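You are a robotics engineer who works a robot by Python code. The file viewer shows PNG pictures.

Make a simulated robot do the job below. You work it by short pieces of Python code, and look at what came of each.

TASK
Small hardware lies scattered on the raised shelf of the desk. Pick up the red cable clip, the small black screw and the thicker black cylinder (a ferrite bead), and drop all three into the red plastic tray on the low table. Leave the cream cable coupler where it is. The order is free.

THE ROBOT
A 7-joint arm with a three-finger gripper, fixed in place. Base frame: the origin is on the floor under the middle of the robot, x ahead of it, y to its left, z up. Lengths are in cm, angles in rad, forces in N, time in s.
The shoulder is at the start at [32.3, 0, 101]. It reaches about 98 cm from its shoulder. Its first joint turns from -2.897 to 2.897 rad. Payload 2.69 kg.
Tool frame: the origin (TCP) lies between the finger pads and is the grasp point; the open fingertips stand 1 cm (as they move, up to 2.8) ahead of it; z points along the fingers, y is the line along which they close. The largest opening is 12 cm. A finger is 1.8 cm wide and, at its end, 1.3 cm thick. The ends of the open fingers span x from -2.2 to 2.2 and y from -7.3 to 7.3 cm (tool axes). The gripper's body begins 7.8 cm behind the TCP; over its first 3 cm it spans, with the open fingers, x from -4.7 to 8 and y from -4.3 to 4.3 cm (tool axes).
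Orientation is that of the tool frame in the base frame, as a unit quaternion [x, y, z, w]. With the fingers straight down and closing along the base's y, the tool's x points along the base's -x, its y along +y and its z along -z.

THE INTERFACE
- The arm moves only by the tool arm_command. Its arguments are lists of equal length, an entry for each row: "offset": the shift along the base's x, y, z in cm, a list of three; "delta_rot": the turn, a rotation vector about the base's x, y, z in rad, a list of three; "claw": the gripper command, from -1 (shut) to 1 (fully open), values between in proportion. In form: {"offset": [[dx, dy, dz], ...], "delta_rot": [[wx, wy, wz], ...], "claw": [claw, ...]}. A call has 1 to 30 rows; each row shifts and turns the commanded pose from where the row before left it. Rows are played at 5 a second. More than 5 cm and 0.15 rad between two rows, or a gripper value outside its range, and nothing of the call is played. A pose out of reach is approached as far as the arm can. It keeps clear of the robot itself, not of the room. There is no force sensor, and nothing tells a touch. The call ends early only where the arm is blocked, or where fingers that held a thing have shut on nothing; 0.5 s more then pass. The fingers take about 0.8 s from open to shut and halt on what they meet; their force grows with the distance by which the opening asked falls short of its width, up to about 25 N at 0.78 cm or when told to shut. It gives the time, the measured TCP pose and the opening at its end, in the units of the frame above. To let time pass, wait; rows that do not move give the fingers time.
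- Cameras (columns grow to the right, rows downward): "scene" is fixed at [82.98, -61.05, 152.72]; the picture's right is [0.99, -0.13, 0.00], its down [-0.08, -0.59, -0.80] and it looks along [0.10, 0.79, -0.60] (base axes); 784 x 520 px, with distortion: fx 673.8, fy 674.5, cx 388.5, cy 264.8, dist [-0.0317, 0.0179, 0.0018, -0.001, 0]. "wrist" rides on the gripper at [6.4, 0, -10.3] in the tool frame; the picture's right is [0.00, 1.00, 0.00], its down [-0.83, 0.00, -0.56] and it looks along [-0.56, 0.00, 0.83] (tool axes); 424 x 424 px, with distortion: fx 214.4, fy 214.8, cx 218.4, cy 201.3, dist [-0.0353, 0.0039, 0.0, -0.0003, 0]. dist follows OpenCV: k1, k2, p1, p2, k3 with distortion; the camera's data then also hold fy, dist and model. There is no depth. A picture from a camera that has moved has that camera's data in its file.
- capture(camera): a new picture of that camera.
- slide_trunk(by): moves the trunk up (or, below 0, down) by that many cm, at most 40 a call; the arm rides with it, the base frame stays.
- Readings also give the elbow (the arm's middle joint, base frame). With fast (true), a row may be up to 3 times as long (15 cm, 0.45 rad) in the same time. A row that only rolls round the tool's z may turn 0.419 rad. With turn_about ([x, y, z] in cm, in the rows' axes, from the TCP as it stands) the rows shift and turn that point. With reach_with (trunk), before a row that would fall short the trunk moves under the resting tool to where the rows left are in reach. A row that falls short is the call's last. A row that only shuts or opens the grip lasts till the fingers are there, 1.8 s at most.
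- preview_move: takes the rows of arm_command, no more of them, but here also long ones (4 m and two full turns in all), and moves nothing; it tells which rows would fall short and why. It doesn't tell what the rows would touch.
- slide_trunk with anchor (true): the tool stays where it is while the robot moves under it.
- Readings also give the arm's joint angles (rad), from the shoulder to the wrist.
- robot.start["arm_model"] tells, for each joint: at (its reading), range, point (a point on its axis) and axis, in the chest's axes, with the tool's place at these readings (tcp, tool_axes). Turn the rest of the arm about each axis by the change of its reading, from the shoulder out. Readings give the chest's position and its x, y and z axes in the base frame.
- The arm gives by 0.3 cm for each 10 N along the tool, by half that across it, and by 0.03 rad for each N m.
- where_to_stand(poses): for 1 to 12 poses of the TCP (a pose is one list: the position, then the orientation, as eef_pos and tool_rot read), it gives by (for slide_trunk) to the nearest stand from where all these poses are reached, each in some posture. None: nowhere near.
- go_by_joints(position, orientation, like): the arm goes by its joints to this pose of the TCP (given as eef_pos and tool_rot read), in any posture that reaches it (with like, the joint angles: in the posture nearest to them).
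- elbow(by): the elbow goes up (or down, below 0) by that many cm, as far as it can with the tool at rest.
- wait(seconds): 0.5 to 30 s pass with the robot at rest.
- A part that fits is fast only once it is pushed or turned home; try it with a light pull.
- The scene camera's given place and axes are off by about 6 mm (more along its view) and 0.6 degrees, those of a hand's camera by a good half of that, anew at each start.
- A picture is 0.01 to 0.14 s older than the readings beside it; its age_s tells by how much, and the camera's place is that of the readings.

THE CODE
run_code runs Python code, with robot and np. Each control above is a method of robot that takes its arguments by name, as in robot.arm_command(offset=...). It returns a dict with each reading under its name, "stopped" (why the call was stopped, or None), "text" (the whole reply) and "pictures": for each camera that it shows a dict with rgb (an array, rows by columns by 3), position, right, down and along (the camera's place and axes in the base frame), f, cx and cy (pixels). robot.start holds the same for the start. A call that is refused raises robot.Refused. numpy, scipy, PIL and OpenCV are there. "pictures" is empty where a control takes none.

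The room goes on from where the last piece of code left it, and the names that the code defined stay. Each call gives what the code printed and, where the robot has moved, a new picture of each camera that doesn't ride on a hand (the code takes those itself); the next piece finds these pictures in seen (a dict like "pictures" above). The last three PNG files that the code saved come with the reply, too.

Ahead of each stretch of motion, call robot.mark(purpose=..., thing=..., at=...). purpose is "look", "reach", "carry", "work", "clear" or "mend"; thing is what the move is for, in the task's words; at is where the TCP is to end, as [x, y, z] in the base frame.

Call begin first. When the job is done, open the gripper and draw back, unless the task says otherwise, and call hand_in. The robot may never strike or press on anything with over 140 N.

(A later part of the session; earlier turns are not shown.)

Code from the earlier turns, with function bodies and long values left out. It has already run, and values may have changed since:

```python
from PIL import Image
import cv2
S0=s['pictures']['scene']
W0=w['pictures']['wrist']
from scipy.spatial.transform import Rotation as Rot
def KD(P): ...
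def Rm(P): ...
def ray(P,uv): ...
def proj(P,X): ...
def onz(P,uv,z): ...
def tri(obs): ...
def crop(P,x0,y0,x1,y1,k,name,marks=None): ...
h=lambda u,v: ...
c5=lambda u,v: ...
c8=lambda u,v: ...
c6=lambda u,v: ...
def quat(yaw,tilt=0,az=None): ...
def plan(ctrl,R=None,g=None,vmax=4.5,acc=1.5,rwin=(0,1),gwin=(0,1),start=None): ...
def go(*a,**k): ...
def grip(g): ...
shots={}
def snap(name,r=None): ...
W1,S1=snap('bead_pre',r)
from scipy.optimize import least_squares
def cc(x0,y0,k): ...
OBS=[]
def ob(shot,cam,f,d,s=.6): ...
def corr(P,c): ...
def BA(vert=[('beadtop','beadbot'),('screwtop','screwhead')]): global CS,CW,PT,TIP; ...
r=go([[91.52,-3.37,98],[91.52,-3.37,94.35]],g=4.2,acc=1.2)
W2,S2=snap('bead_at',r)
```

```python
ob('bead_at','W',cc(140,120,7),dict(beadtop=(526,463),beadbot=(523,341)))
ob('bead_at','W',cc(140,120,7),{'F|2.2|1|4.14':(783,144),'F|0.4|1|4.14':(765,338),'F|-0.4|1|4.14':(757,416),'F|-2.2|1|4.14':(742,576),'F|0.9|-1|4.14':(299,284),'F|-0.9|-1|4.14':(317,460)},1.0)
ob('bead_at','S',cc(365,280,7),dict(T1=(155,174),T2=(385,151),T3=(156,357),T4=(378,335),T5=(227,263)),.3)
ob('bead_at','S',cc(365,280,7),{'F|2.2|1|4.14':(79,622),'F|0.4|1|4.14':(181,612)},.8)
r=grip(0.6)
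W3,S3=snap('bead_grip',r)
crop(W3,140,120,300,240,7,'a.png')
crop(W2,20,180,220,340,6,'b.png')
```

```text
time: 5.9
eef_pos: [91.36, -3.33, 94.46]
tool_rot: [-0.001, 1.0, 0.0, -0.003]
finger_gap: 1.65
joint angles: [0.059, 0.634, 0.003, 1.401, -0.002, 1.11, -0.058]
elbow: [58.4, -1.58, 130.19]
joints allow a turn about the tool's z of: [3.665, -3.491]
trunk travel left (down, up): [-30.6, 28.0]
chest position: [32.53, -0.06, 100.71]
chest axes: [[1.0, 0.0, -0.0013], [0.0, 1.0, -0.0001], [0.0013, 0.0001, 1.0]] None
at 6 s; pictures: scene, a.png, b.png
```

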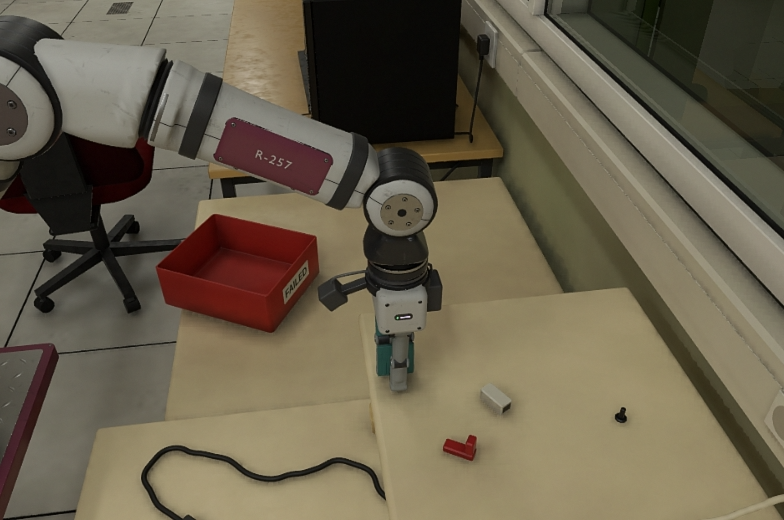

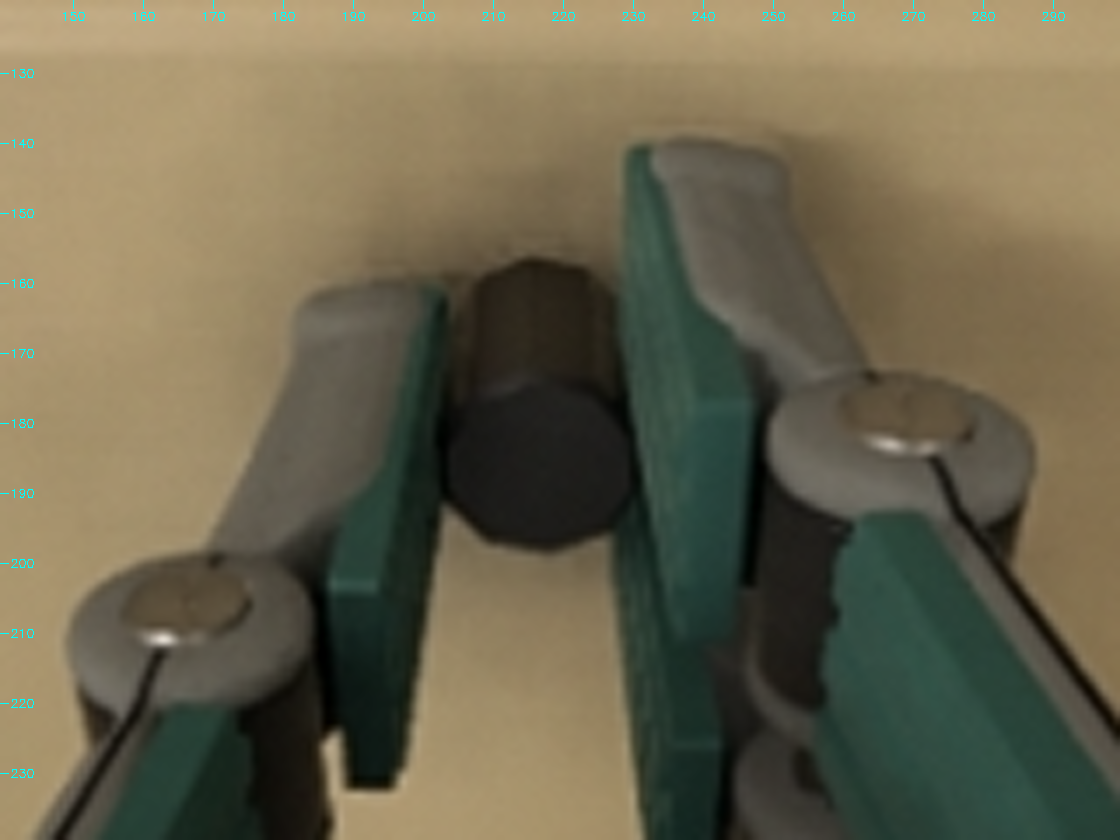

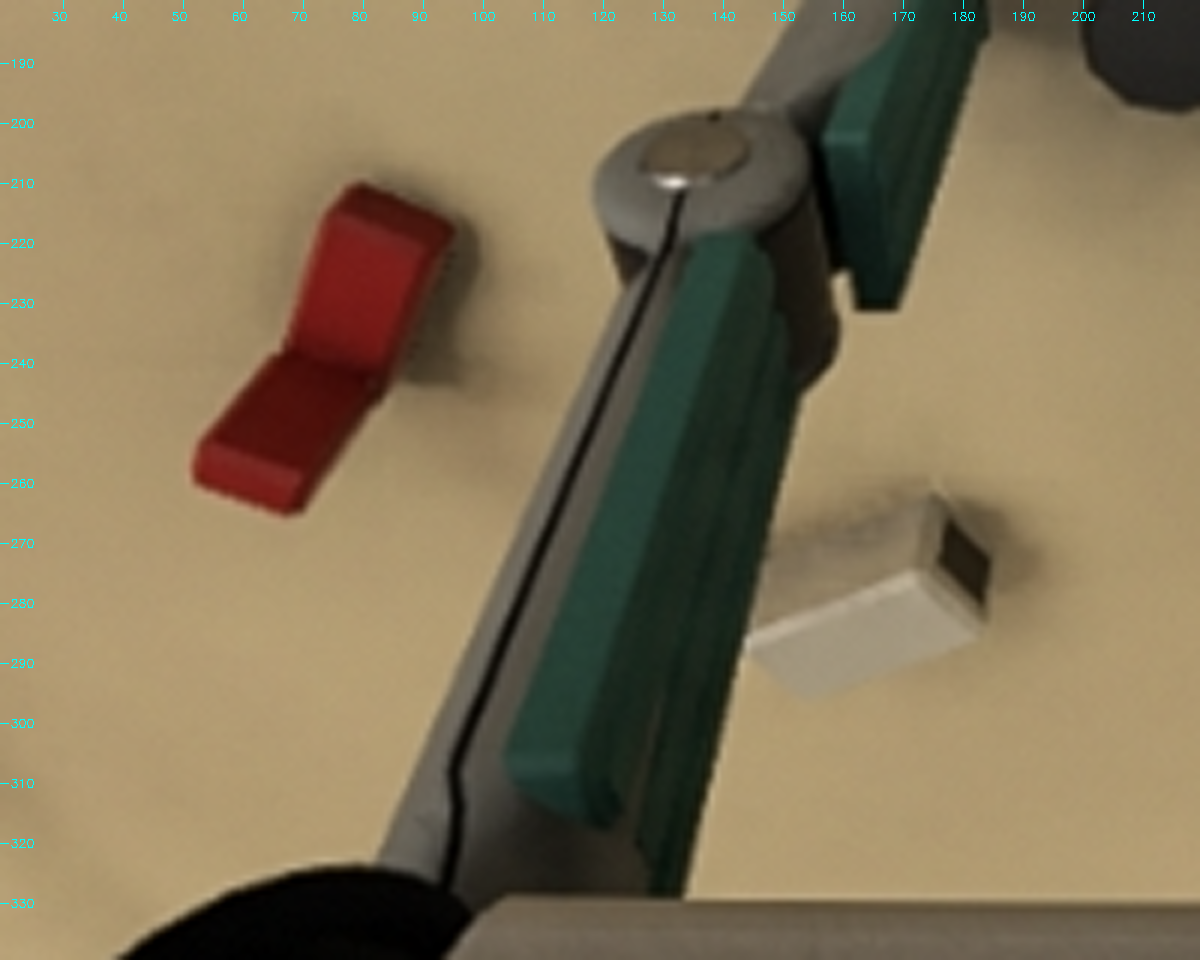

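```python
robot.mark(purpose='carry',thing='ferrite bead',at=[67.1,50.3,73.7])
r=go([[91.52,-3.37,102],[80,22,101],[67.1,50.3,93],[67.1,50.3,73.7]])
W4,S4=snap('bead_tray',r)
crop(W4,0,0,424,424,2.5,'a.png')
crop(S4,140,150,340,350,5,'b.png')
```

```text
time: 10.9
eef_pos: [67.02, 50.36, 73.86]
tool_rot: [-0.001, 1.0, -0.001, -0.003]
finger_gap: 1.65
joint angles: [-0.901, 0.965, 0.108, 1.421, -0.124, 0.763, 1.051]
elbow: [53.63, 27.38, 120.03]
joints allow a turn about the tool's z of: [2.618, -4.712]
trunk travel left (down, up): [-30.6, 28.0]
chest position: [32.45, 0.1, 100.78]
chest axes: [[1.0, 0.0, -0.0011], [0.0, 1.0, -0.0012], [0.0011, 0.0012, 1.0]]
stopped None aim [67.1 50.3 73.7] rot err [-2.  6.  2.] mrad
at 11 s; pictures: scene, a.png, b.png
```

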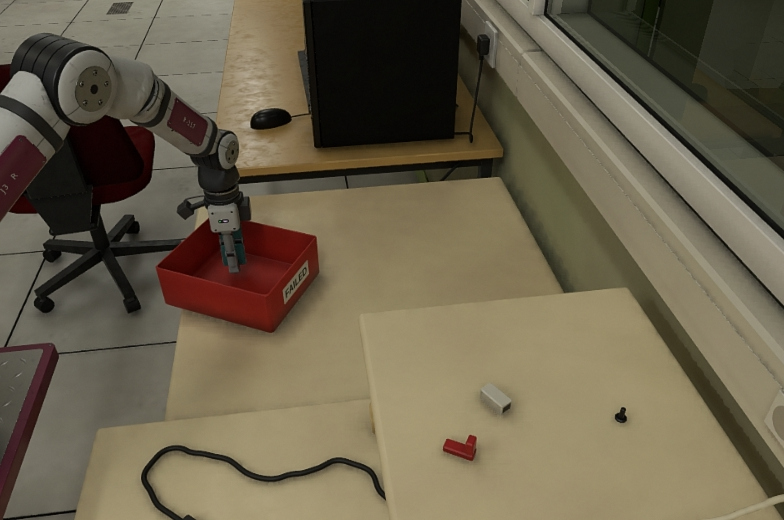

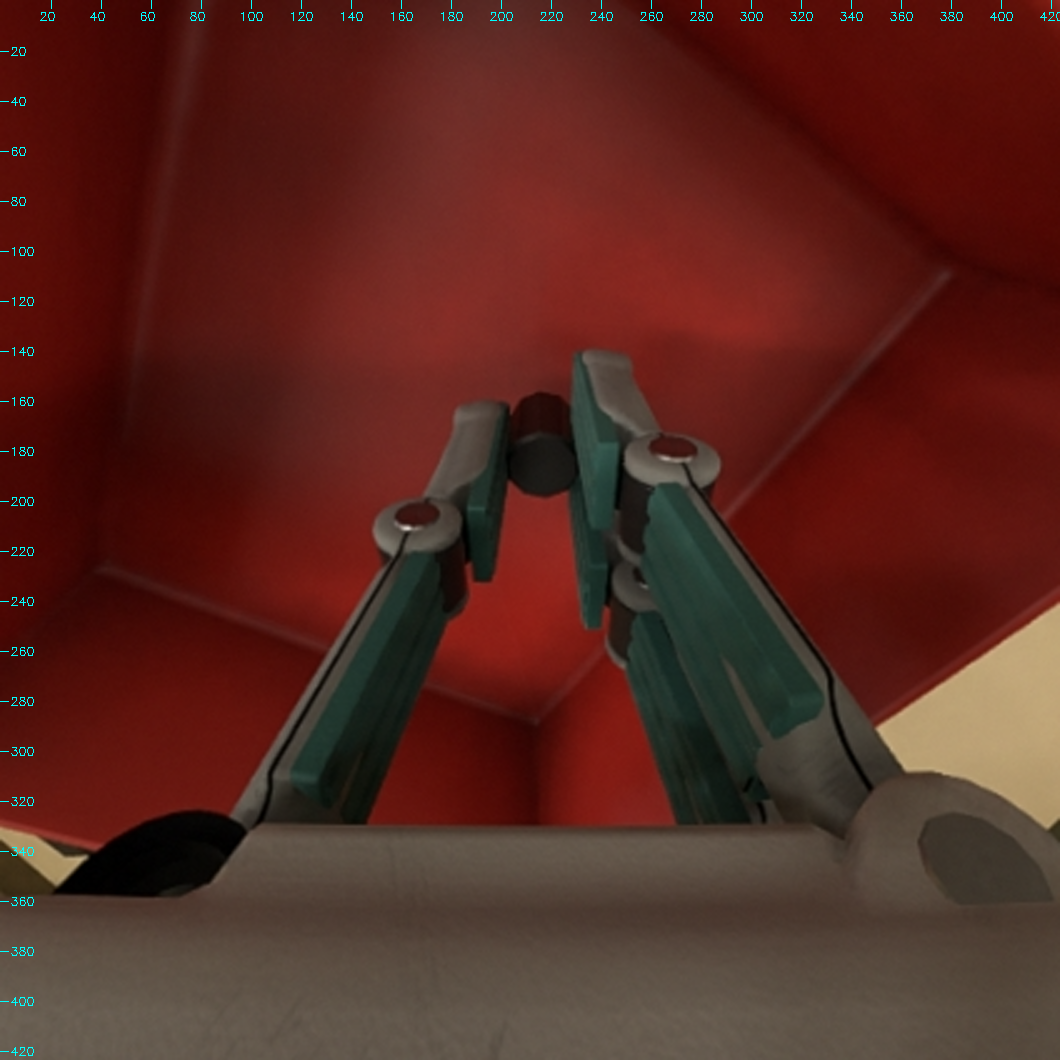

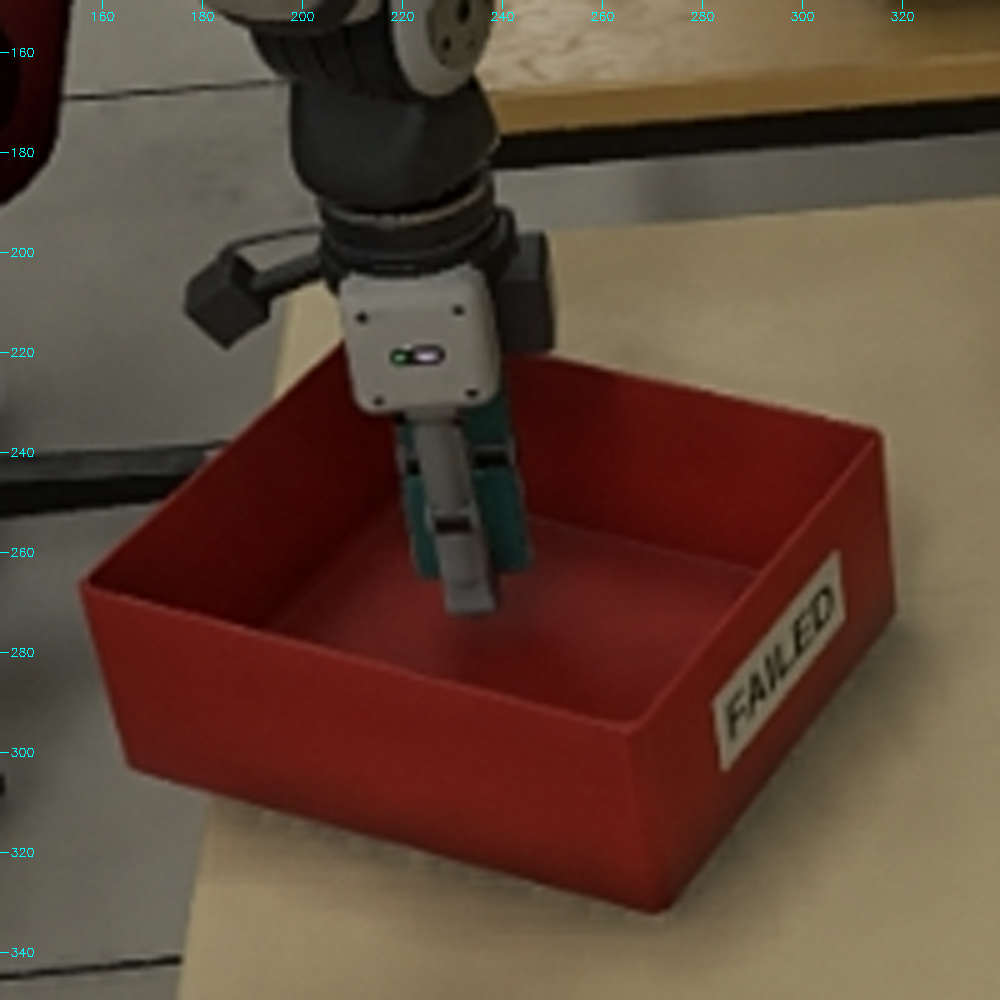

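```python
ob('bead_tray','S',cc(140,150,5),dict(T1=(362,317),T2=(459,310),T3=(378,401),T4=(472,393),T5=(401,357)),.35)
ob('bead_tray','W',cc(0,0,2.5),dict(tBf=(953,269)),1.5)
ob('start','W',c6,dict(tBf=(772,378)),1.0)
ob('bead_at','W',cc(20,180,6),dict(cA=(917,570),cB=(983,630),cC=(812,702)),.8)
ob('bead_grip','W',cc(140,120,7),{'F|2.2|1|1.65':(626,145),'F|0.4|1|1.65':(619,340),'F|0.9|-1|1.65':(447,287)},1.0)
BA()
Wc=corr(W4,CW); f=cc(0,0,2.5)
for z in [68,68.5,69]:
    B,C,D=[onz(Wc,f(*p),z) for p in [(953,269),(537,722),(98,569)]]; print(z,B,C,D,np.linalg.norm(B-C),np.linalg.norm(C-D))
Sc=corr(S0,CS); Wc=corr(W2,CW); f=cc(20,180,6)
for n,a,b in [('end -y top',(417,535),(327,213)),('end +y top',(436,495),(424,243)),('top -y',(545,521),(197,465)),('top +y',(565,479),(297,496))]:
    print(n,*tri([(Sc,c5(*a)),(Wc,f(*b))]))
print([onz(Sc,c5(*p),91.05) for p in [(418,555),(562,605)]])
```

```text
rms 1.1436067022622554 CS [-0.28 -0.18  1.38] [  3.15  -4.61 -11.25] CW [ 0.06 -0.13  0.62] [ 3.98 -3.46  1.38] {1.65: np.float64(2.6728115766642273), 4.14: np.float64(2.8633337542998856), 5.0: np.float64(2.4228830439279245), 12.0: np.float64(0.9669678007483192)} [-0.01  0.  ]
T1 [  1.71  -4.38 -12.89] [0.07 0.2  0.15]
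T2 [ -1.71  -4.38 -12.88] [0.07 0.21 0.15]
T3 [ 1.7  -4.43 -9.31] [0.07 0.21 0.16]
T4 [-1.7  -4.41 -9.3 ] [0.07 0.22 0.16]
T5 [  0.64  -4.5  -11.12] [0.07 0.21 0.16]
beadbot [91.48 -3.46 90.83] [0.07 0.05 0.17]
beadtop [91.48 -3.46 93.19] [0.07 0.05 0.17]
cA [100.94  -7.1   92.26] [0.11 0.08 0.17]
cB [102.33  -6.23  92.24] [0.12 0.09 0.17]
cC [104.11  -9.16  92.3 ] [0.12 0.09 0.17]
cD [102.76  -9.95  92.12] [0.11 0.07 0.18]
screwhead [116.41 -12.53  90.88] [0.14 0.08 0.18]
screwtop [116.41 -12.53  92.37] [0.14 0.08 0.18]
tA [53.68 44.89 76.72] [0.15 0.43 0.46]
tAb [53.61 44.56 68.22] [0.19 0.48 0.55]
tB [63.24 61.57 76.67] [0.18 0.65 0.56]
tBf [63.42 62.14 67.32] [0.52 2.21 3.04]
tD [74.27 33.57 76.48] [0.16 0.34 0.38]
tDb [74.03 33.37 68.11] [0.18 0.4  0.48]
[(('bead_pre', 'W', 'beadtop'), array([-2.5, -1.9])), (('bead_pre', 'W', 'beadbot'), array([-2.2, -1.8])), (('bead_pre', 'W', 'cC'), array([-2.1,  0.1])), (('bead_pre', 'W', 'F|2.2|1|5'), array([ 1.1, -2.3])), (('bead_pre', 'S', 'F|2.2|1|5'), array([-1. , -2.9])), (('bead_pre', 'S', 'F|0.4|1|5'), array([-1.8, -3.1])), (('bead_pre', 'S', 'T1'), array([-3.4, -1.4])), (('bead_pre', 'S', 'T2'), array([-2.7, -1.1])), (('bead_pre', 'S', 'T3'), array([-2.6, -1.2])), (('bead_pre', 'S', 'T4'), array([-3. , -1.4])), (('bead_pre', 'S', 'T5'), array([-2.7, -1. ])), (('bead_at', 'S', 'T1'), array([1.8, 2.2])), (('bead_at', 'S', 'T2'), array([2.3, 2.8])), (('bead_at', 'S', 'T3'), array([2.3, 2.8])), (('bead_at', 'S', 'T4'), array([2.7, 2.3])), (('bead_at', 'S', 'T5'), array([2.4, 2.4])), (('bead_grip', 'W', 'F|2.2|1|1.65'), array([ 3.3, -0.2])), (('bead_grip', 'W', 'F|0.4|1|1.65'), array([ 3.1, -0.1]))]
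68 [63.3  61.66 68.  ] [83.89 50.21 68.  ] [74.47 33.04 68.  ] 23.560294264777266 19.582288729472346
68.5 [63.22 61.3  68.5 ] [83.15 50.21 68.5 ] [74.03 33.6  68.5 ] 22.803614346781625 18.95336939325945
69 [63.14 60.94 69.  ] [82.41 50.22 69.  ] [73.59 34.16 69.  ] 22.04693442878597 18.32445005704655
end -y top [ 95.01 -14.07  91.55] [0.03, 0.03]
end +y top [ 95.61 -13.05  91.47] [0.09, 0.09]
top -y [ 97.43 -15.57  93.49] [0.01, 0.01]
top +y [ 98.09 -14.55  93.45] [0.04, 0.04]
[array([ 95.05, -14.22,  91.05]), array([ 97.87, -15.97,  91.05])]
at 11 s; pictures: none, as the robot has not moved
```

```python
robot.mark(purpose='carry',thing='ferrite bead',at=[67.1,50.3,72.6])
r=go([[67.1,50.3,72.6]])
robot.mark(purpose='clear',thing='ferrite bead',at=[67.1,50.3,72.6])
r=grip(4.2)
W5,S5=snap('bead_rel',r)
yc=-0.55; uc=np.array([np.cos(yc),np.sin(yc),0]); pc=np.array([96.8,-14.55,0])+0.6*uc
robot.mark(purpose='reach',thing='red cable clip',at=[pc[0],pc[1],94.0])
r=go([[67.1,50.3,93],[81,20,104],[pc[0],pc[1],104],[pc[0],pc[1],98.5]],R=quat(yc),rwin=(.15,.9))
W6,S6=snap('clip_pre',r)
crop(W5,100,80,340,300,4,'a.png')
crop(W6,150,110,310,240,7,'b.png')
crop(S6,410,270,530,480,5,'c.png')
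```

```text
time: 11.6
eef_pos: [67.0, 50.39, 72.78]
tool_rot: [-0.001, 1.0, -0.001, -0.002]
finger_gap: 1.65
joint angles: [-0.901, 0.983, 0.105, 1.419, -0.126, 0.747, 1.051]
elbow: [53.68, 27.45, 119.38]
joints allow a turn about the tool's z of: [2.618, -4.712]
trunk travel left (down, up): [-30.6, 28.0]
chest position: [32.45, 0.1, 100.78]
chest axes: [[1.0, 0.0, -0.0011], [0.0, 1.0, -0.0013], [0.0011, 0.0013, 1.0]]
stopped None aim [67.1 50.3 72.6] rot err [-2.  4.  2.] mrad
time: 12.4
eef_pos: [66.96, 50.38, 72.78]
tool_rot: [-0.001, 1.0, -0.001, -0.003]
finger_gap: 4.25
joint angles: [-0.901, 0.983, 0.106, 1.419, -0.126, 0.749, 1.051]
elbow: [53.68, 27.45, 119.38]
joints allow a turn about the tool's z of: [2.618, -4.712]
trunk travel left (down, up): [-30.6, 28.0]
chest position: [32.45, 0.1, 100.78]
chest axes: [[1.0, 0.0, -0.0011], [0.0, 1.0, -0.0013], [0.0011, 0.0013, 1.0]] None
time: 18.4
eef_pos: [97.17, -14.72, 98.65]
tool_rot: [0.27, 0.963, 0.002, 0.0]
finger_gap: 4.25
joint angles: [0.166, 0.831, -0.138, 0.915, 0.108, 1.401, 0.267]
elbow: [63.31, -5.56, 124.63]
joints allow a turn about the tool's z of: [2.967, -3.665]
trunk travel left (down, up): [-30.6, 28.0]
chest position: [32.38, 0.07, 100.83]
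chest axes: [[1.0, 0.0, -0.0013], [0.0, 1.0, 0.0001], [0.0013, -0.0001, 1.0]]
stopped None aim [ 97.31 -14.86  98.5 ] rot err [ 3.85 -1.09  3.29] mrad
at 18 s; pictures: scene, a.png, b.png, c.png
```

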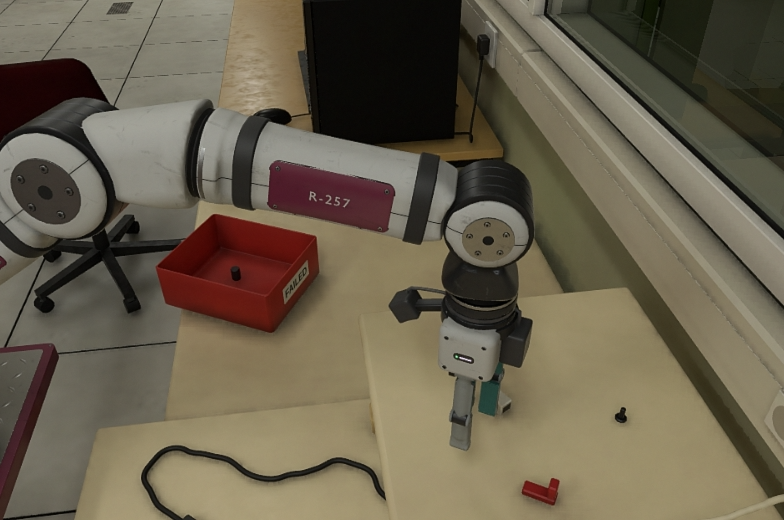

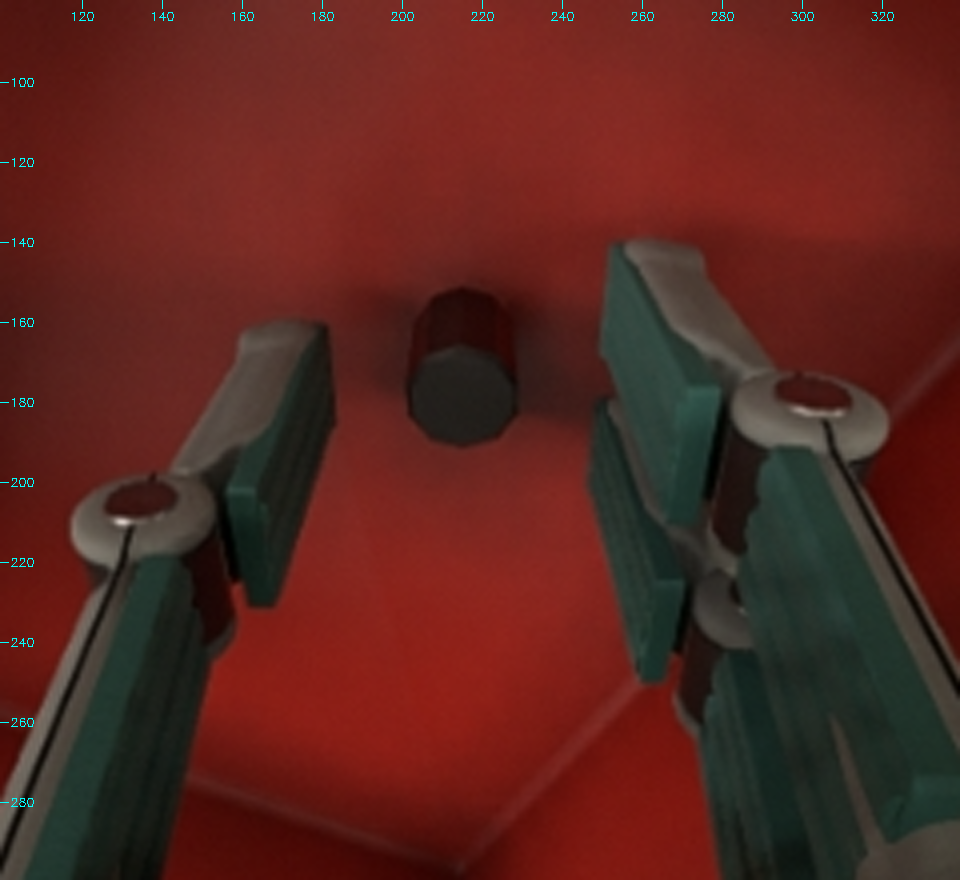

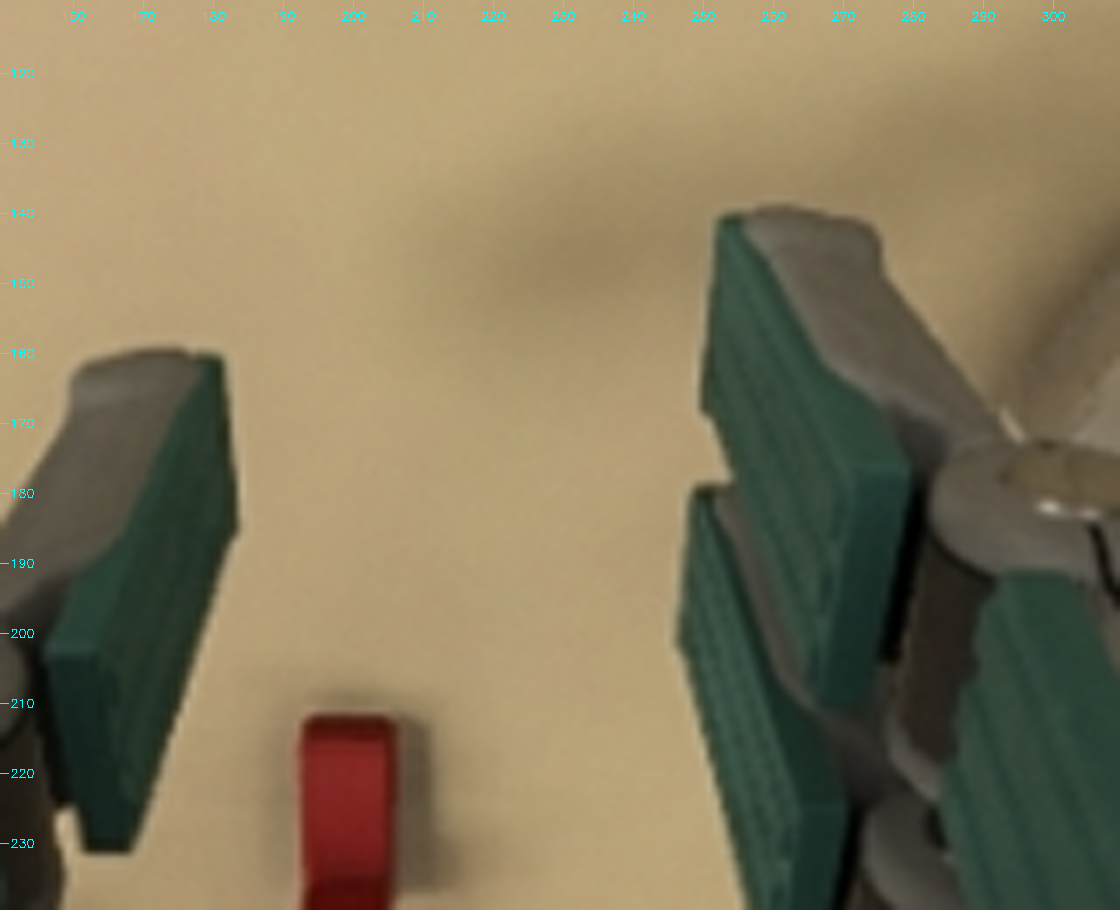

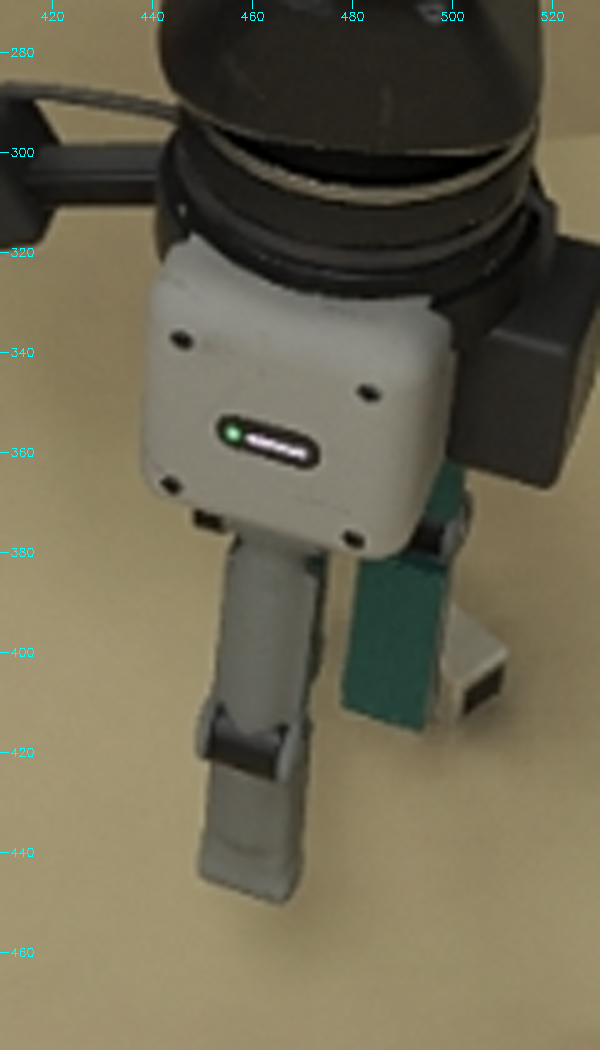

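```python
W7,S7=snap('clip_pre2',r)
im=np.vstack([np.hstack([S4['rgb'][360:520,420:660],S5['rgb'][360:520,420:660]]),np.hstack([S6['rgb'][360:520,420:660],S7['rgb'][360:520,420:660]])])
Image.fromarray(im).resize((960,640),Image.BICUBIC).save('a.png')
crop(W7,0,0,424,424,2.5,'b.png')
A=cv2.resize(np.ascontiguousarray(W7['rgb'][200:270,170:230]),None,fx=10,fy=10,interpolation=cv2.INTER_CUBIC)
B=cv2.resize(np.ascontiguousarray(S7['rgb'][450:520,510:570]),None,fx=10,fy=10,interpolation=cv2.INTER_CUBIC)
Image.fromarray(np.hstack([A,B])).save('c.png')
```

```text
at 18 s; pictures: a.png, b.png, c.png
```

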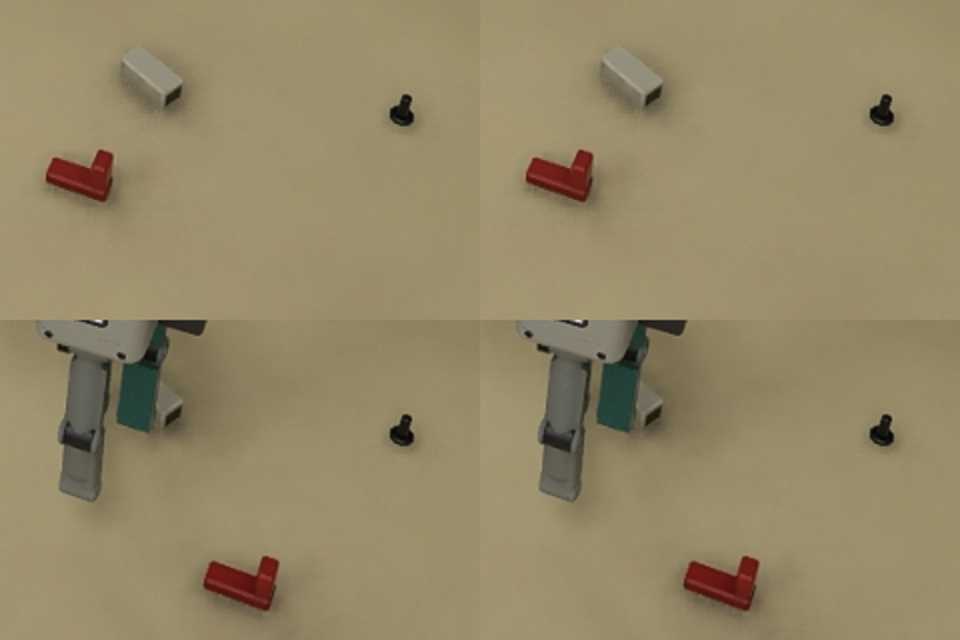

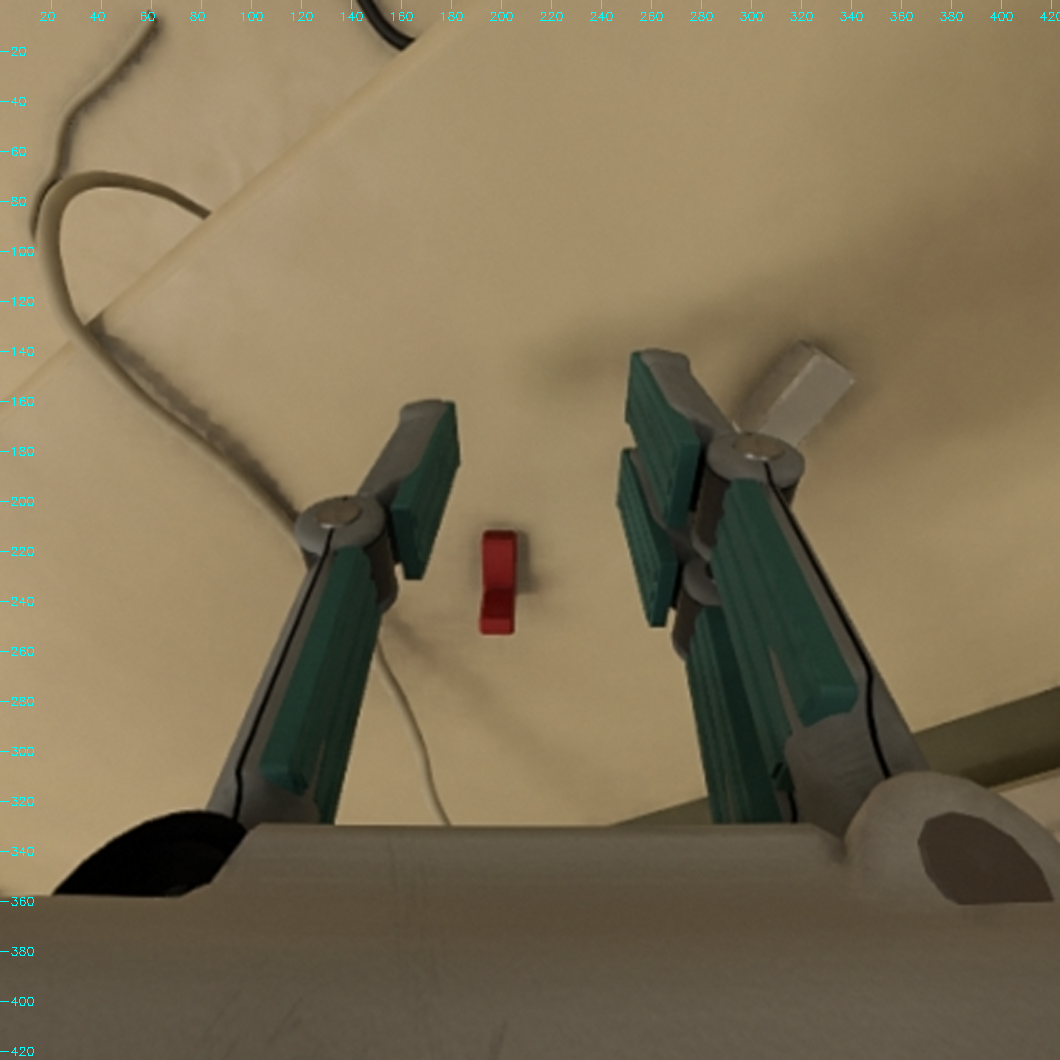

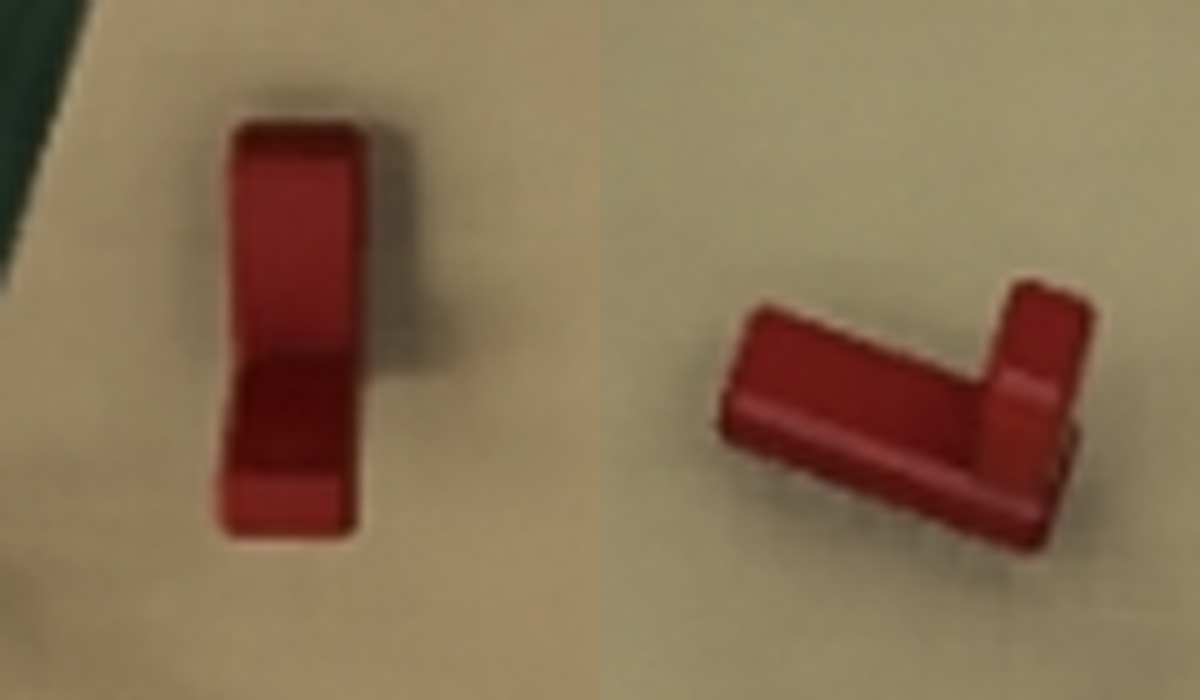

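```python
def BA(vert=[('beadtop','beadbot'),('screwtop','screwhead')],quiet=()):
    global CS,CW,PT,TIP,DP
    names=sorted({o[2] for o in OBS if not o[2].startswith('F|')}); gaps=sorted({float(o[2].split('|')[3]) for o in OBS if o[2].startswith('F|')}); shs=sorted({o[0] for o in OBS})
    x0=[np.zeros(12)]
    for n in names:
        if n[0]=='T': x0.append([0,-4,-10])
        else: x0.append(tri([(shots[o[0]][o[1]],o[3]) for o in OBS if o[2]==n])[0])
    x0.append([2.]*len(gaps)); x0.append(np.zeros(6*len(shs))); x0.append([0,0]); x0=np.concatenate(x0); a=12+3*len(names); b=a+len(gaps)
    def un(x): return x[:6],x[6:12],{n:x[12+3*i:15+3*i] for i,n in enumerate(names)},dict(zip(gaps,x[a:b])),{s:x[b+6*i:b+6*i+6] for i,s in enumerate(shs)}
    def res(x):
        cs,cw,pt,tip,dp=un(x); out=[]; cams={}; poses={}
        for sh in shs:
            poses[sh]=tpose(shots[sh]['r'],dp[sh]); cams[sh,'S']=corr(S0,cs); cams[sh,'W']=wcam(*poses[sh],cw)
            out+=list(dp[sh]/np.array([.08]*3+[.0025]*3))
        for sh,cam,n,uv,s in OBS:
            if n.startswith('F|'):
                _,fx,sd,g=n.split('|'); fx=float(fx); ins={2.2:-1,.4:1,.9:-1}[abs(fx)]*np.sign(fx)
                X=np.array([fx+ins*x[-1],float(sd)*(float(g)/2+x[-2]),tip[float(g)]])
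            else: X=pt[n]
            if n[0] in 'FT': X=poses[sh][1].apply(X)+poses[sh][0]
            out+=list((proj(cams[sh,cam],X)[0]-uv)/s)
        out+=list(cs/np.array([.4,.4,.7,.007,.007,.007]))+list(cw/np.array([.25,.25,.35,.004,.004,.004]))+[(tip[12.]-1)/.1,x[-1]/.1,x[-2]/.05]
        for p,q in vert: out+=list((pt[p]-pt[q])[:2]/.03)
        return np.array(out)
    f=least_squares(res,x0,loss='soft_l1',x_scale='jac',max_nfev=25); CS,CW,PT,TIP,DP=un(f.x)
    sd=un(np.sqrt(np.diag(np.linalg.inv(f.jac.T@f.jac))))
    print('rms',np.sqrt(np.mean(f.fun**2)),'CS',CS[:3],CS[3:]*1e3,'CW',CW[:3],CW[3:]*1e3,{k:round(float(v),2) for k,v in TIP.items()},f.x[-2:])
    for n in names:
        if n[0] not in quiet: print(n,PT[n],sd[2][n])
    for s in shs: print(s,DP[s][:3],DP[s][3:]*1e3)
    print([(o[:3],f.fun[2*i:2*i+2].round(1)) for i,o in enumerate(OBS) if np.abs(f.fun[2*i:2*i+2]).max()>2])
def tpose(r,d=np.zeros(6)): return np.array(r['eef_pos'])+d[:3], Rot.from_rotvec(d[3:])*Rot.from_quat(r['tool_rot'])
# camera in the tool frame, averaged over the shots
L=[(tpose(s['r'])[1].inv().apply(s['W']['position']-tpose(s['r'])[0]),(tpose(s['r'])[1].inv()*Rot.from_matrix(Rm(s['W']).T))) for s in shots.values()]
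print(np.array([l[0] for l in L]))
CP=np.mean([l[0] for l in L],axis=0); CR=Rot.concatenate([l[1] for l in L]).mean()
def wcam(p,R,cw):
    Q=dict(W0); Q['position']=p+R.apply(CP); Q['right'],Q['down'],Q['along']=(R*CR).as_matrix().T; return corr(Q,cw)
OBS[:]=[o for o in OBS if o[0]!='bead_grip']
ob('clip_pre','S',cc(410,270,5),dict(T1=(182,339),T2=(369,393),T3=(171,486),T4=(354,540),T5=(234,433)),.3)
ob('clip_pre','S',cc(410,270,5),{'F|-0.4|1|4.2':(341,707),'F|-2.2|1|4.2':(423,732)},.8)
ob('clip_pre','W',cc(150,110,7),{'F|2.2|1|4.2':(718,215),'F|0.4|1|4.2':(700,408),'F|-0.4|1|4.2':(692,486),'F|-2.2|1|4.2':(676,644),'F|0.9|-1|4.2':(222,355),'F|-0.9|-1|4.2':(240,530)},1.0)
OBS[:]=[(o[0],o[1],o[2].replace('4.14','4.2'),o[3],o[4]) for o in OBS]
ob('clip_pre','W',cc(0,0,2.5),dict(cA=(819,349),cB=(856,378)),.9)
ob('clip_pre','W',cc(170,200,10),dict(ktop=(288,503),kend=(293,156)),.7)
ob('clip_pre','S',cc(450,450,10),dict(ktop=(1044,335),kend=(738,350)),.7)
BA(quiet='t')
Sc=corr(S0,CS); Wc=wcam(*tpose(shots['clip_pre']['r'],DP['clip_pre']),CW)
zs=PT['beadbot'][2]
print([onz(Sc,cc(450,450,10)(*p),zs+.05) for p in [(720,438),(1038,556)]])
print('cord',[onz(Wc,cc(0,0,2.5)(*p),zs+.3) for p in [(200,440),(295,530),(380,645),(420,730),(447,820)]])
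print('cord scene',[onz(Sc,h(*p),zs+.3) for p in [(1440,1037),(1568,997)]])
```

```text
[[  6.26   0.03 -10.2 ]
 [  6.47  -0.01 -10.33]
 [  6.55   0.09 -10.27]
 [  6.47  -0.11 -10.28]
 [  6.52   0.   -10.26]
 [  6.45   0.   -10.33]
 [  6.39  -0.2  -10.47]
 [  6.39  -0.2  -10.47]]
rms 2.0331812679861088 CS [-0.06  0.    1.24] [ 0.63 -1.17 -8.39] CW [ 0.14 -0.1   0.52] [ 1.13 -3.1   2.1 ] {4.2: 2.66, 5.0: 2.64, 12.0: 0.98} [0.03 0.  ]
T1 [  2.14  -2.62 -11.63] [0.19 0.79 0.61]
T2 [ -1.63  -3.85 -12.57] [0.07 0.17 0.18]
T3 [ 1.83 -3.96 -9.01] [0.06 0.16 0.17]
T4 [-1.66 -3.82 -8.89] [0.07 0.19 0.18]
T5 [  0.74  -3.94 -10.76] [0.07 0.17 0.17]
beadbot [91.5  -3.59 91.04] [0.12 0.08 0.18]
beadtop [91.5  -3.57 93.42] [0.12 0.08 0.16]
cA [100.86  -7.2   92.45] [0.16 0.1  0.17]
cB [102.3   -6.36  92.42] [0.16 0.1  0.17]
cC [104.09  -9.23  92.43] [0.17 0.11 0.17]
cD [102.69 -10.13  92.37] [0.16 0.12 0.18]
kend [102.39 -20.02  91.49] [0.18 0.16 0.21]
ktop [104.88 -21.57  93.38] [0.2  0.17 0.21]
screwhead [116.33 -12.65  91.12] [0.23 0.14 0.21]
screwtop [116.33 -12.64  92.59] [0.23 0.14 0.2 ]
bead_at [ 0.07 -0.02 -0.03] [-0.05  4.87  1.82]
bead_pre [ 0.24 -0.22  0.03] [-0.35  1.23  1.33]
bead_tray [-0.19  0.02  0.06] [-0.34 -1.72 -1.18]
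clip_pre [ 0.23 -0.32 -0.07] [ 1.39 -2.72  0.1 ]
start [-0.28 -0.02  0.13] [ 0.12 -2.53  0.11]
[(('start', 'S', 'screwhead'), array([ 3. , -2.8])), (('start', 'S', 'cC'), array([-2.3,  0.2])), (('start', 'W', 'beadbot'), array([ 2.8, -4. ])), (('start', 'S', 'tA'), array([-3.5, -0.2])), (('start', 'S', 'T5'), array([ 2. , -0.3])), (('bead_at', 'W', 'F|-2.2|1|4.2'), array([-15.8,   1.4])), (('bead_at', 'S', 'T3'), array([11.9, 15.3])), (('bead_at', 'S', 'F|2.2|1|4.2'), array([2.5, 0.8])), (('bead_at', 'W', 'cB'), array([-14.8,  -1.7])), (('clip_pre', 'S', 'F|-0.4|1|4.2'), array([-0.6,  2.4])), (('clip_pre', 'W', 'ktop'), array([ 2.8, -5.3]))]
[array([102.06, -20.73,  91.09]), array([104.88, -22.54,  91.09])]
cord [array([ 93.22, -26.77,  91.34]), array([ 97.9 , -26.78,  91.34]), array([104.8 , -28.31,  91.34]), array([111.09, -30.95,  91.34]), array([119.83, -35.72,  91.34])]
cord scene [array([120.85, -26.57,  91.34]), array([128.61, -25.4 ,  91.34])]
at 18 s; pictures: none, as the robot has not moved
```

```python
import scipy.optimize as so
def least_squares(res,x0,**k): return so.least_squares(res,x0,method='trf',x_scale='jac',max_nfev=30)
CP=np.array([6.42,0,-10.3])
def merge(name):
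    s=shots[name]
    if 'r0' in s: return
    s['r0']=s['r']; p,R=tpose(s['r']); R2=Rot.from_matrix(Rm(s['W']).T)*CR.inv(); p2=s['W']['position']-R2.apply(CP)
    s['r']=dict(eef_pos=(p+p2)/2,tool_rot=Rot.concatenate([R,R2]).mean().as_quat())
for n in shots: merge(n)
BA(quiet='t')
Sc=corr(S0,CS); zs=PT['beadbot'][2]
print([onz(Sc,cc(450,450,10)(*p),zs+.05) for p in [(720,438),(1038,556)]])
d=PT['ktop']-PT['kend']; print(np.arctan2(d[1],d[0]),np.linalg.norm(d[:2]))
for t in [0,.05,.1,.15,.2]:
    rows,P,e=plan([[104.2,-21.1,98],[104.2,-21.1,94]],R=quat(-.55,t),rwin=(0,.6))
    print(t,robot.preview_move(**rows)['text'])
```

```text
rms 0.40701321677374314 CS [-0.3  -0.25  1.65] [  3.15  -3.56 -11.82] CW [ 0.09 -0.15  0.55] [ 4.04 -3.01  1.08] {4.2: 2.67, 5.0: 2.63, 12.0: 0.94} [0.01 0.  ]
T1 [  1.71  -4.2  -12.85] [0.05 0.11 0.13]
T2 [ -1.69  -4.2  -12.84] [0.04 0.11 0.13]
T3 [ 1.72 -4.24 -9.26] [0.04 0.11 0.13]
T4 [-1.69 -4.22 -9.25] [0.04 0.11 0.13]
T5 [  0.65  -4.29 -11.06] [0.04 0.11 0.13]
beadbot [91.38 -3.41 90.99] [0.06 0.06 0.15]
beadtop [91.37 -3.4  93.34] [0.06 0.05 0.14]
cA [100.74  -7.05  92.42] [0.09 0.07 0.15]
cB [102.19  -6.21  92.39] [0.09 0.07 0.15]
cC [103.95  -9.09  92.42] [0.1  0.08 0.15]
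cD [102.55  -9.97  92.32] [0.1  0.08 0.16]
kend [102.2  -19.89  91.59] [0.1  0.09 0.17]
ktop [104.68 -21.44  93.48] [0.1  0.09 0.16]
screwhead [116.15 -12.52  91.08] [0.12 0.09 0.17]
screwtop [116.15 -12.52  92.57] [0.12 0.09 0.17]
bead_at [-0.04  0.12 -0.01] [-0.05  0.14  0.38]
bead_pre [-0.04 -0.06  0.02] [-0.43 -0.99  0.34]
bead_tray [-0.02 -0.01  0.  ] [-0.09 -0.38 -0.24]
clip_pre [ 0.09 -0.09 -0.02] [ 0.1  -0.19  0.29]
start [0.01 0.01 0.01] [ 1.36 -0.23  0.13]
[]
[array([101.9 , -20.52,  91.04]), array([104.71, -22.34,  91.04])]
-0.5580767940707623 2.9250723884669694
0 would fall short: row 4, 5 (row 4: the arm is stretched; short by 3.0 cm and 0.0 rad; no clear posture reaches the last pose from here; it does with the tool turned by [0.122, -0.506, 0.0] rad about the base axes; with reach_with the robot looks for a place from which the rows are in reach)
0.05 would fall short: row 4, 5 (row 4: the arm is stretched; short by 1.3 cm and 0.0 rad; no clear posture reaches the last pose from here; it does with the tool turned by [0.122, -0.506, 0.017] rad about the base axes; with reach_with the robot looks for a place from which the rows are in reach)
0.1 every row is in reach
0.15 every row is in reach
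0.2 every row is in reach
at 18 s; pictures: scene
```

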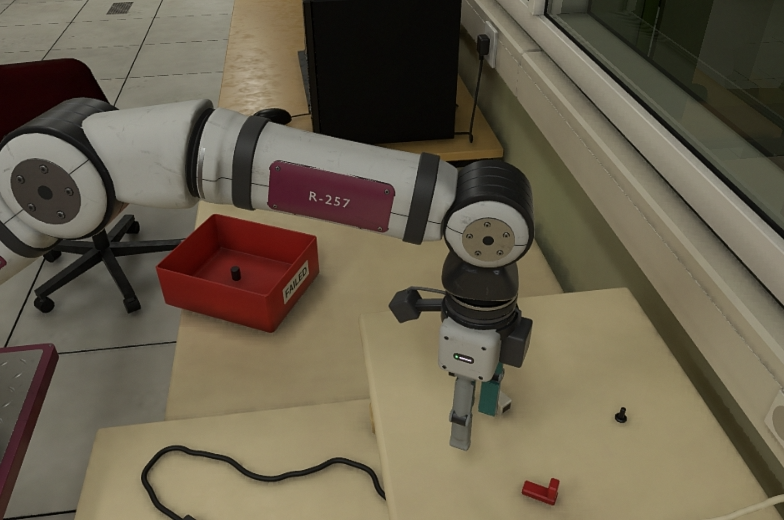

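```python
robot.mark(purpose='reach',thing='red cable clip',at=[103.9,-20.95,94.3])
r=go([[103.4,-20.65,98.3],[104.0,-21.02,94.25]],R=quat(-.558,.18),g=3.6,rwin=(0,.7),acc=1.1)
W8,S8=snap('clip_at',r)
crop(W8,140,120,300,240,7,'a.png')
crop(S8,470,340,590,520,5,'b.png')
```

```text
time: 20.1
eef_pos: [103.86, -21.02, 94.34]
tool_rot: [0.273, 0.958, -0.025, 0.085]
finger_gap: 3.79
joint angles: [0.222, 1.031, -0.155, 0.656, 0.091, 1.288, 0.244]
elbow: [66.89, -8.24, 117.55]
joints allow a turn about the tool's z of: [2.967, -3.491]
trunk travel left (down, up): [-30.6, 28.0]
chest position: [32.39, 0.06, 100.83]
chest axes: [[1.0, 0.0, -0.0014], [0.0, 1.0, 0.0002], [0.0014, -0.0002, 1.0]]
stopped None aim [104.   -21.02  94.25] rot err [0.1  2.98 2.65] mrad
at 20 s; pictures: scene, a.png, b.png
```

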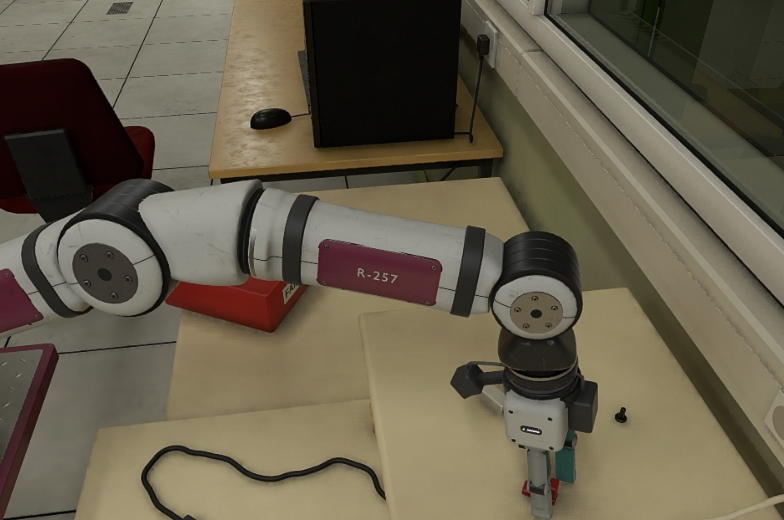

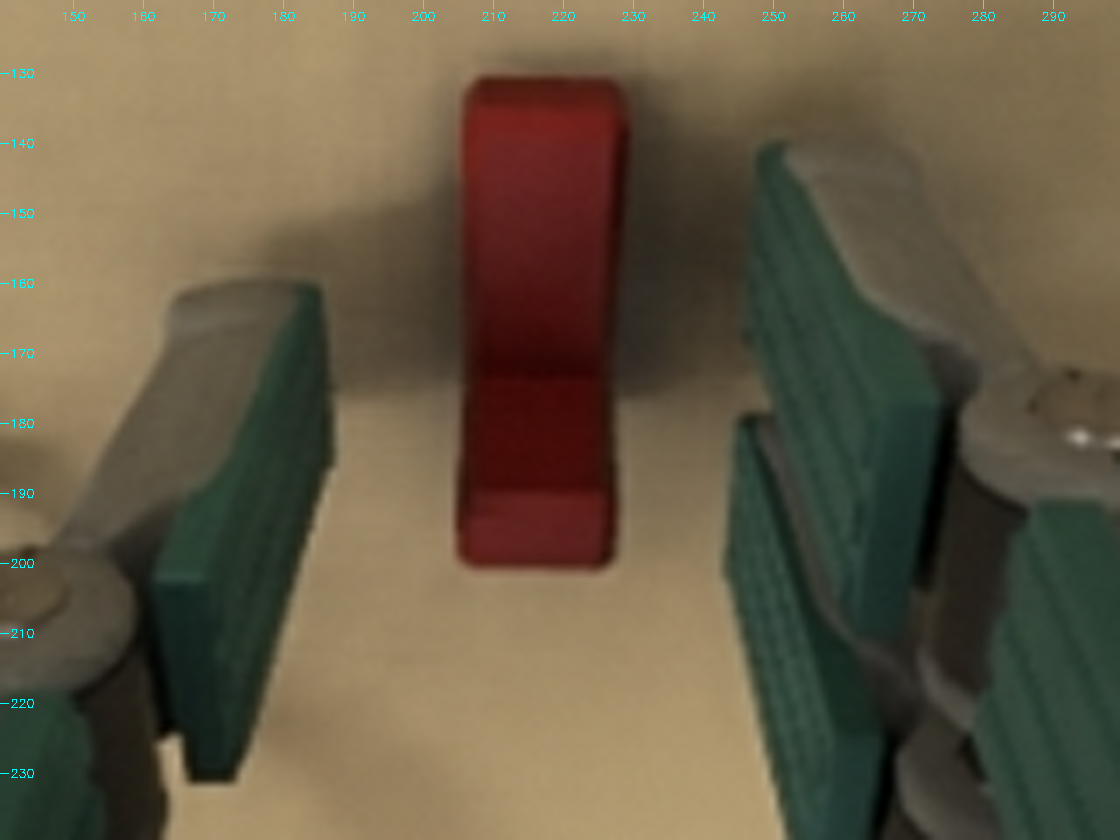

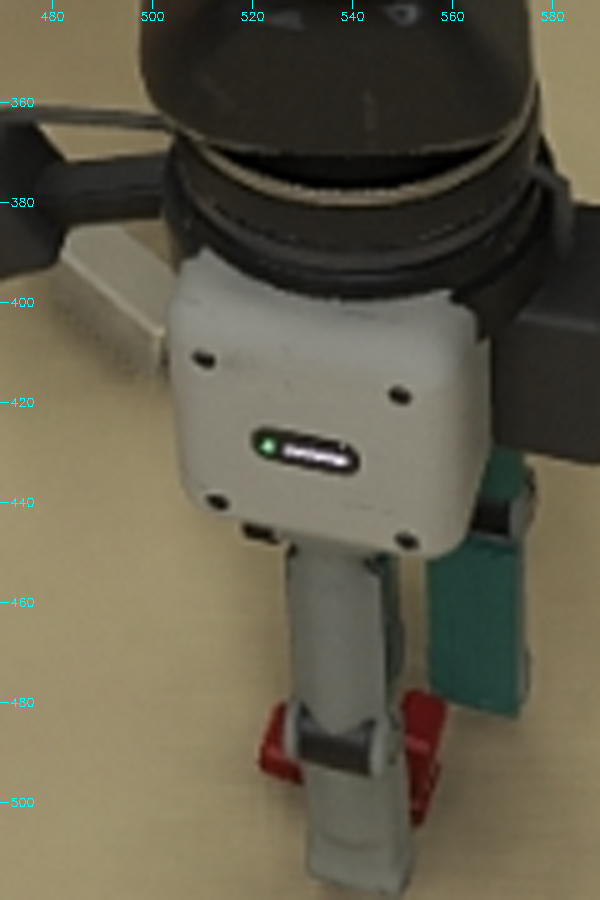

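```python
merge('clip_at')
ob('clip_at','S',cc(470,340,5),dict(T1=(204,359),T2=(400,395),T3=(218,501),T4=(407,541),T5=(268,446)),.3)
ob('clip_at','W',cc(140,120,7),dict(ktop=(537,529),kend=(543,106)),.9)
ob('clip_at','W',cc(140,120,7),{'F|2.2|1|3.79':(758,143),'F|0.4|1|3.79':(743,338),'F|-0.4|1|3.79':(736,415),'F|-2.2|1|3.79':(723,574),'F|0.9|-1|3.79':(321,283),'F|-0.9|-1|3.79':(336,460)},1.0)
ob('clip_at','S',cc(470,340,5),{'F|-2.2|1|3.79':(520,718)},.8)
r=grip(0.0)
W9,S9=snap('clip_grip',r)
crop(W9,140,120,300,240,7,'a.png')
crop(S9,470,340,590,520,5,'b.png')
```

```text
time: 20.9
eef_pos: [103.86, -21.03, 94.36]
tool_rot: [0.273, 0.958, -0.024, 0.084]
finger_gap: 1.38
joint angles: [0.222, 1.031, -0.155, 0.654, 0.091, 1.29, 0.244]
elbow: [66.89, -8.24, 117.55]
joints allow a turn about the tool's z of: [2.967, -3.491]
trunk travel left (down, up): [-30.6, 28.0]
chest position: [32.39, 0.06, 100.83]
chest axes: [[1.0, 0.0, -0.0014], [0.0, 1.0, 0.0002], [0.0014, -0.0002, 1.0]] None
at 21 s; pictures: scene, a.png, b.png
```

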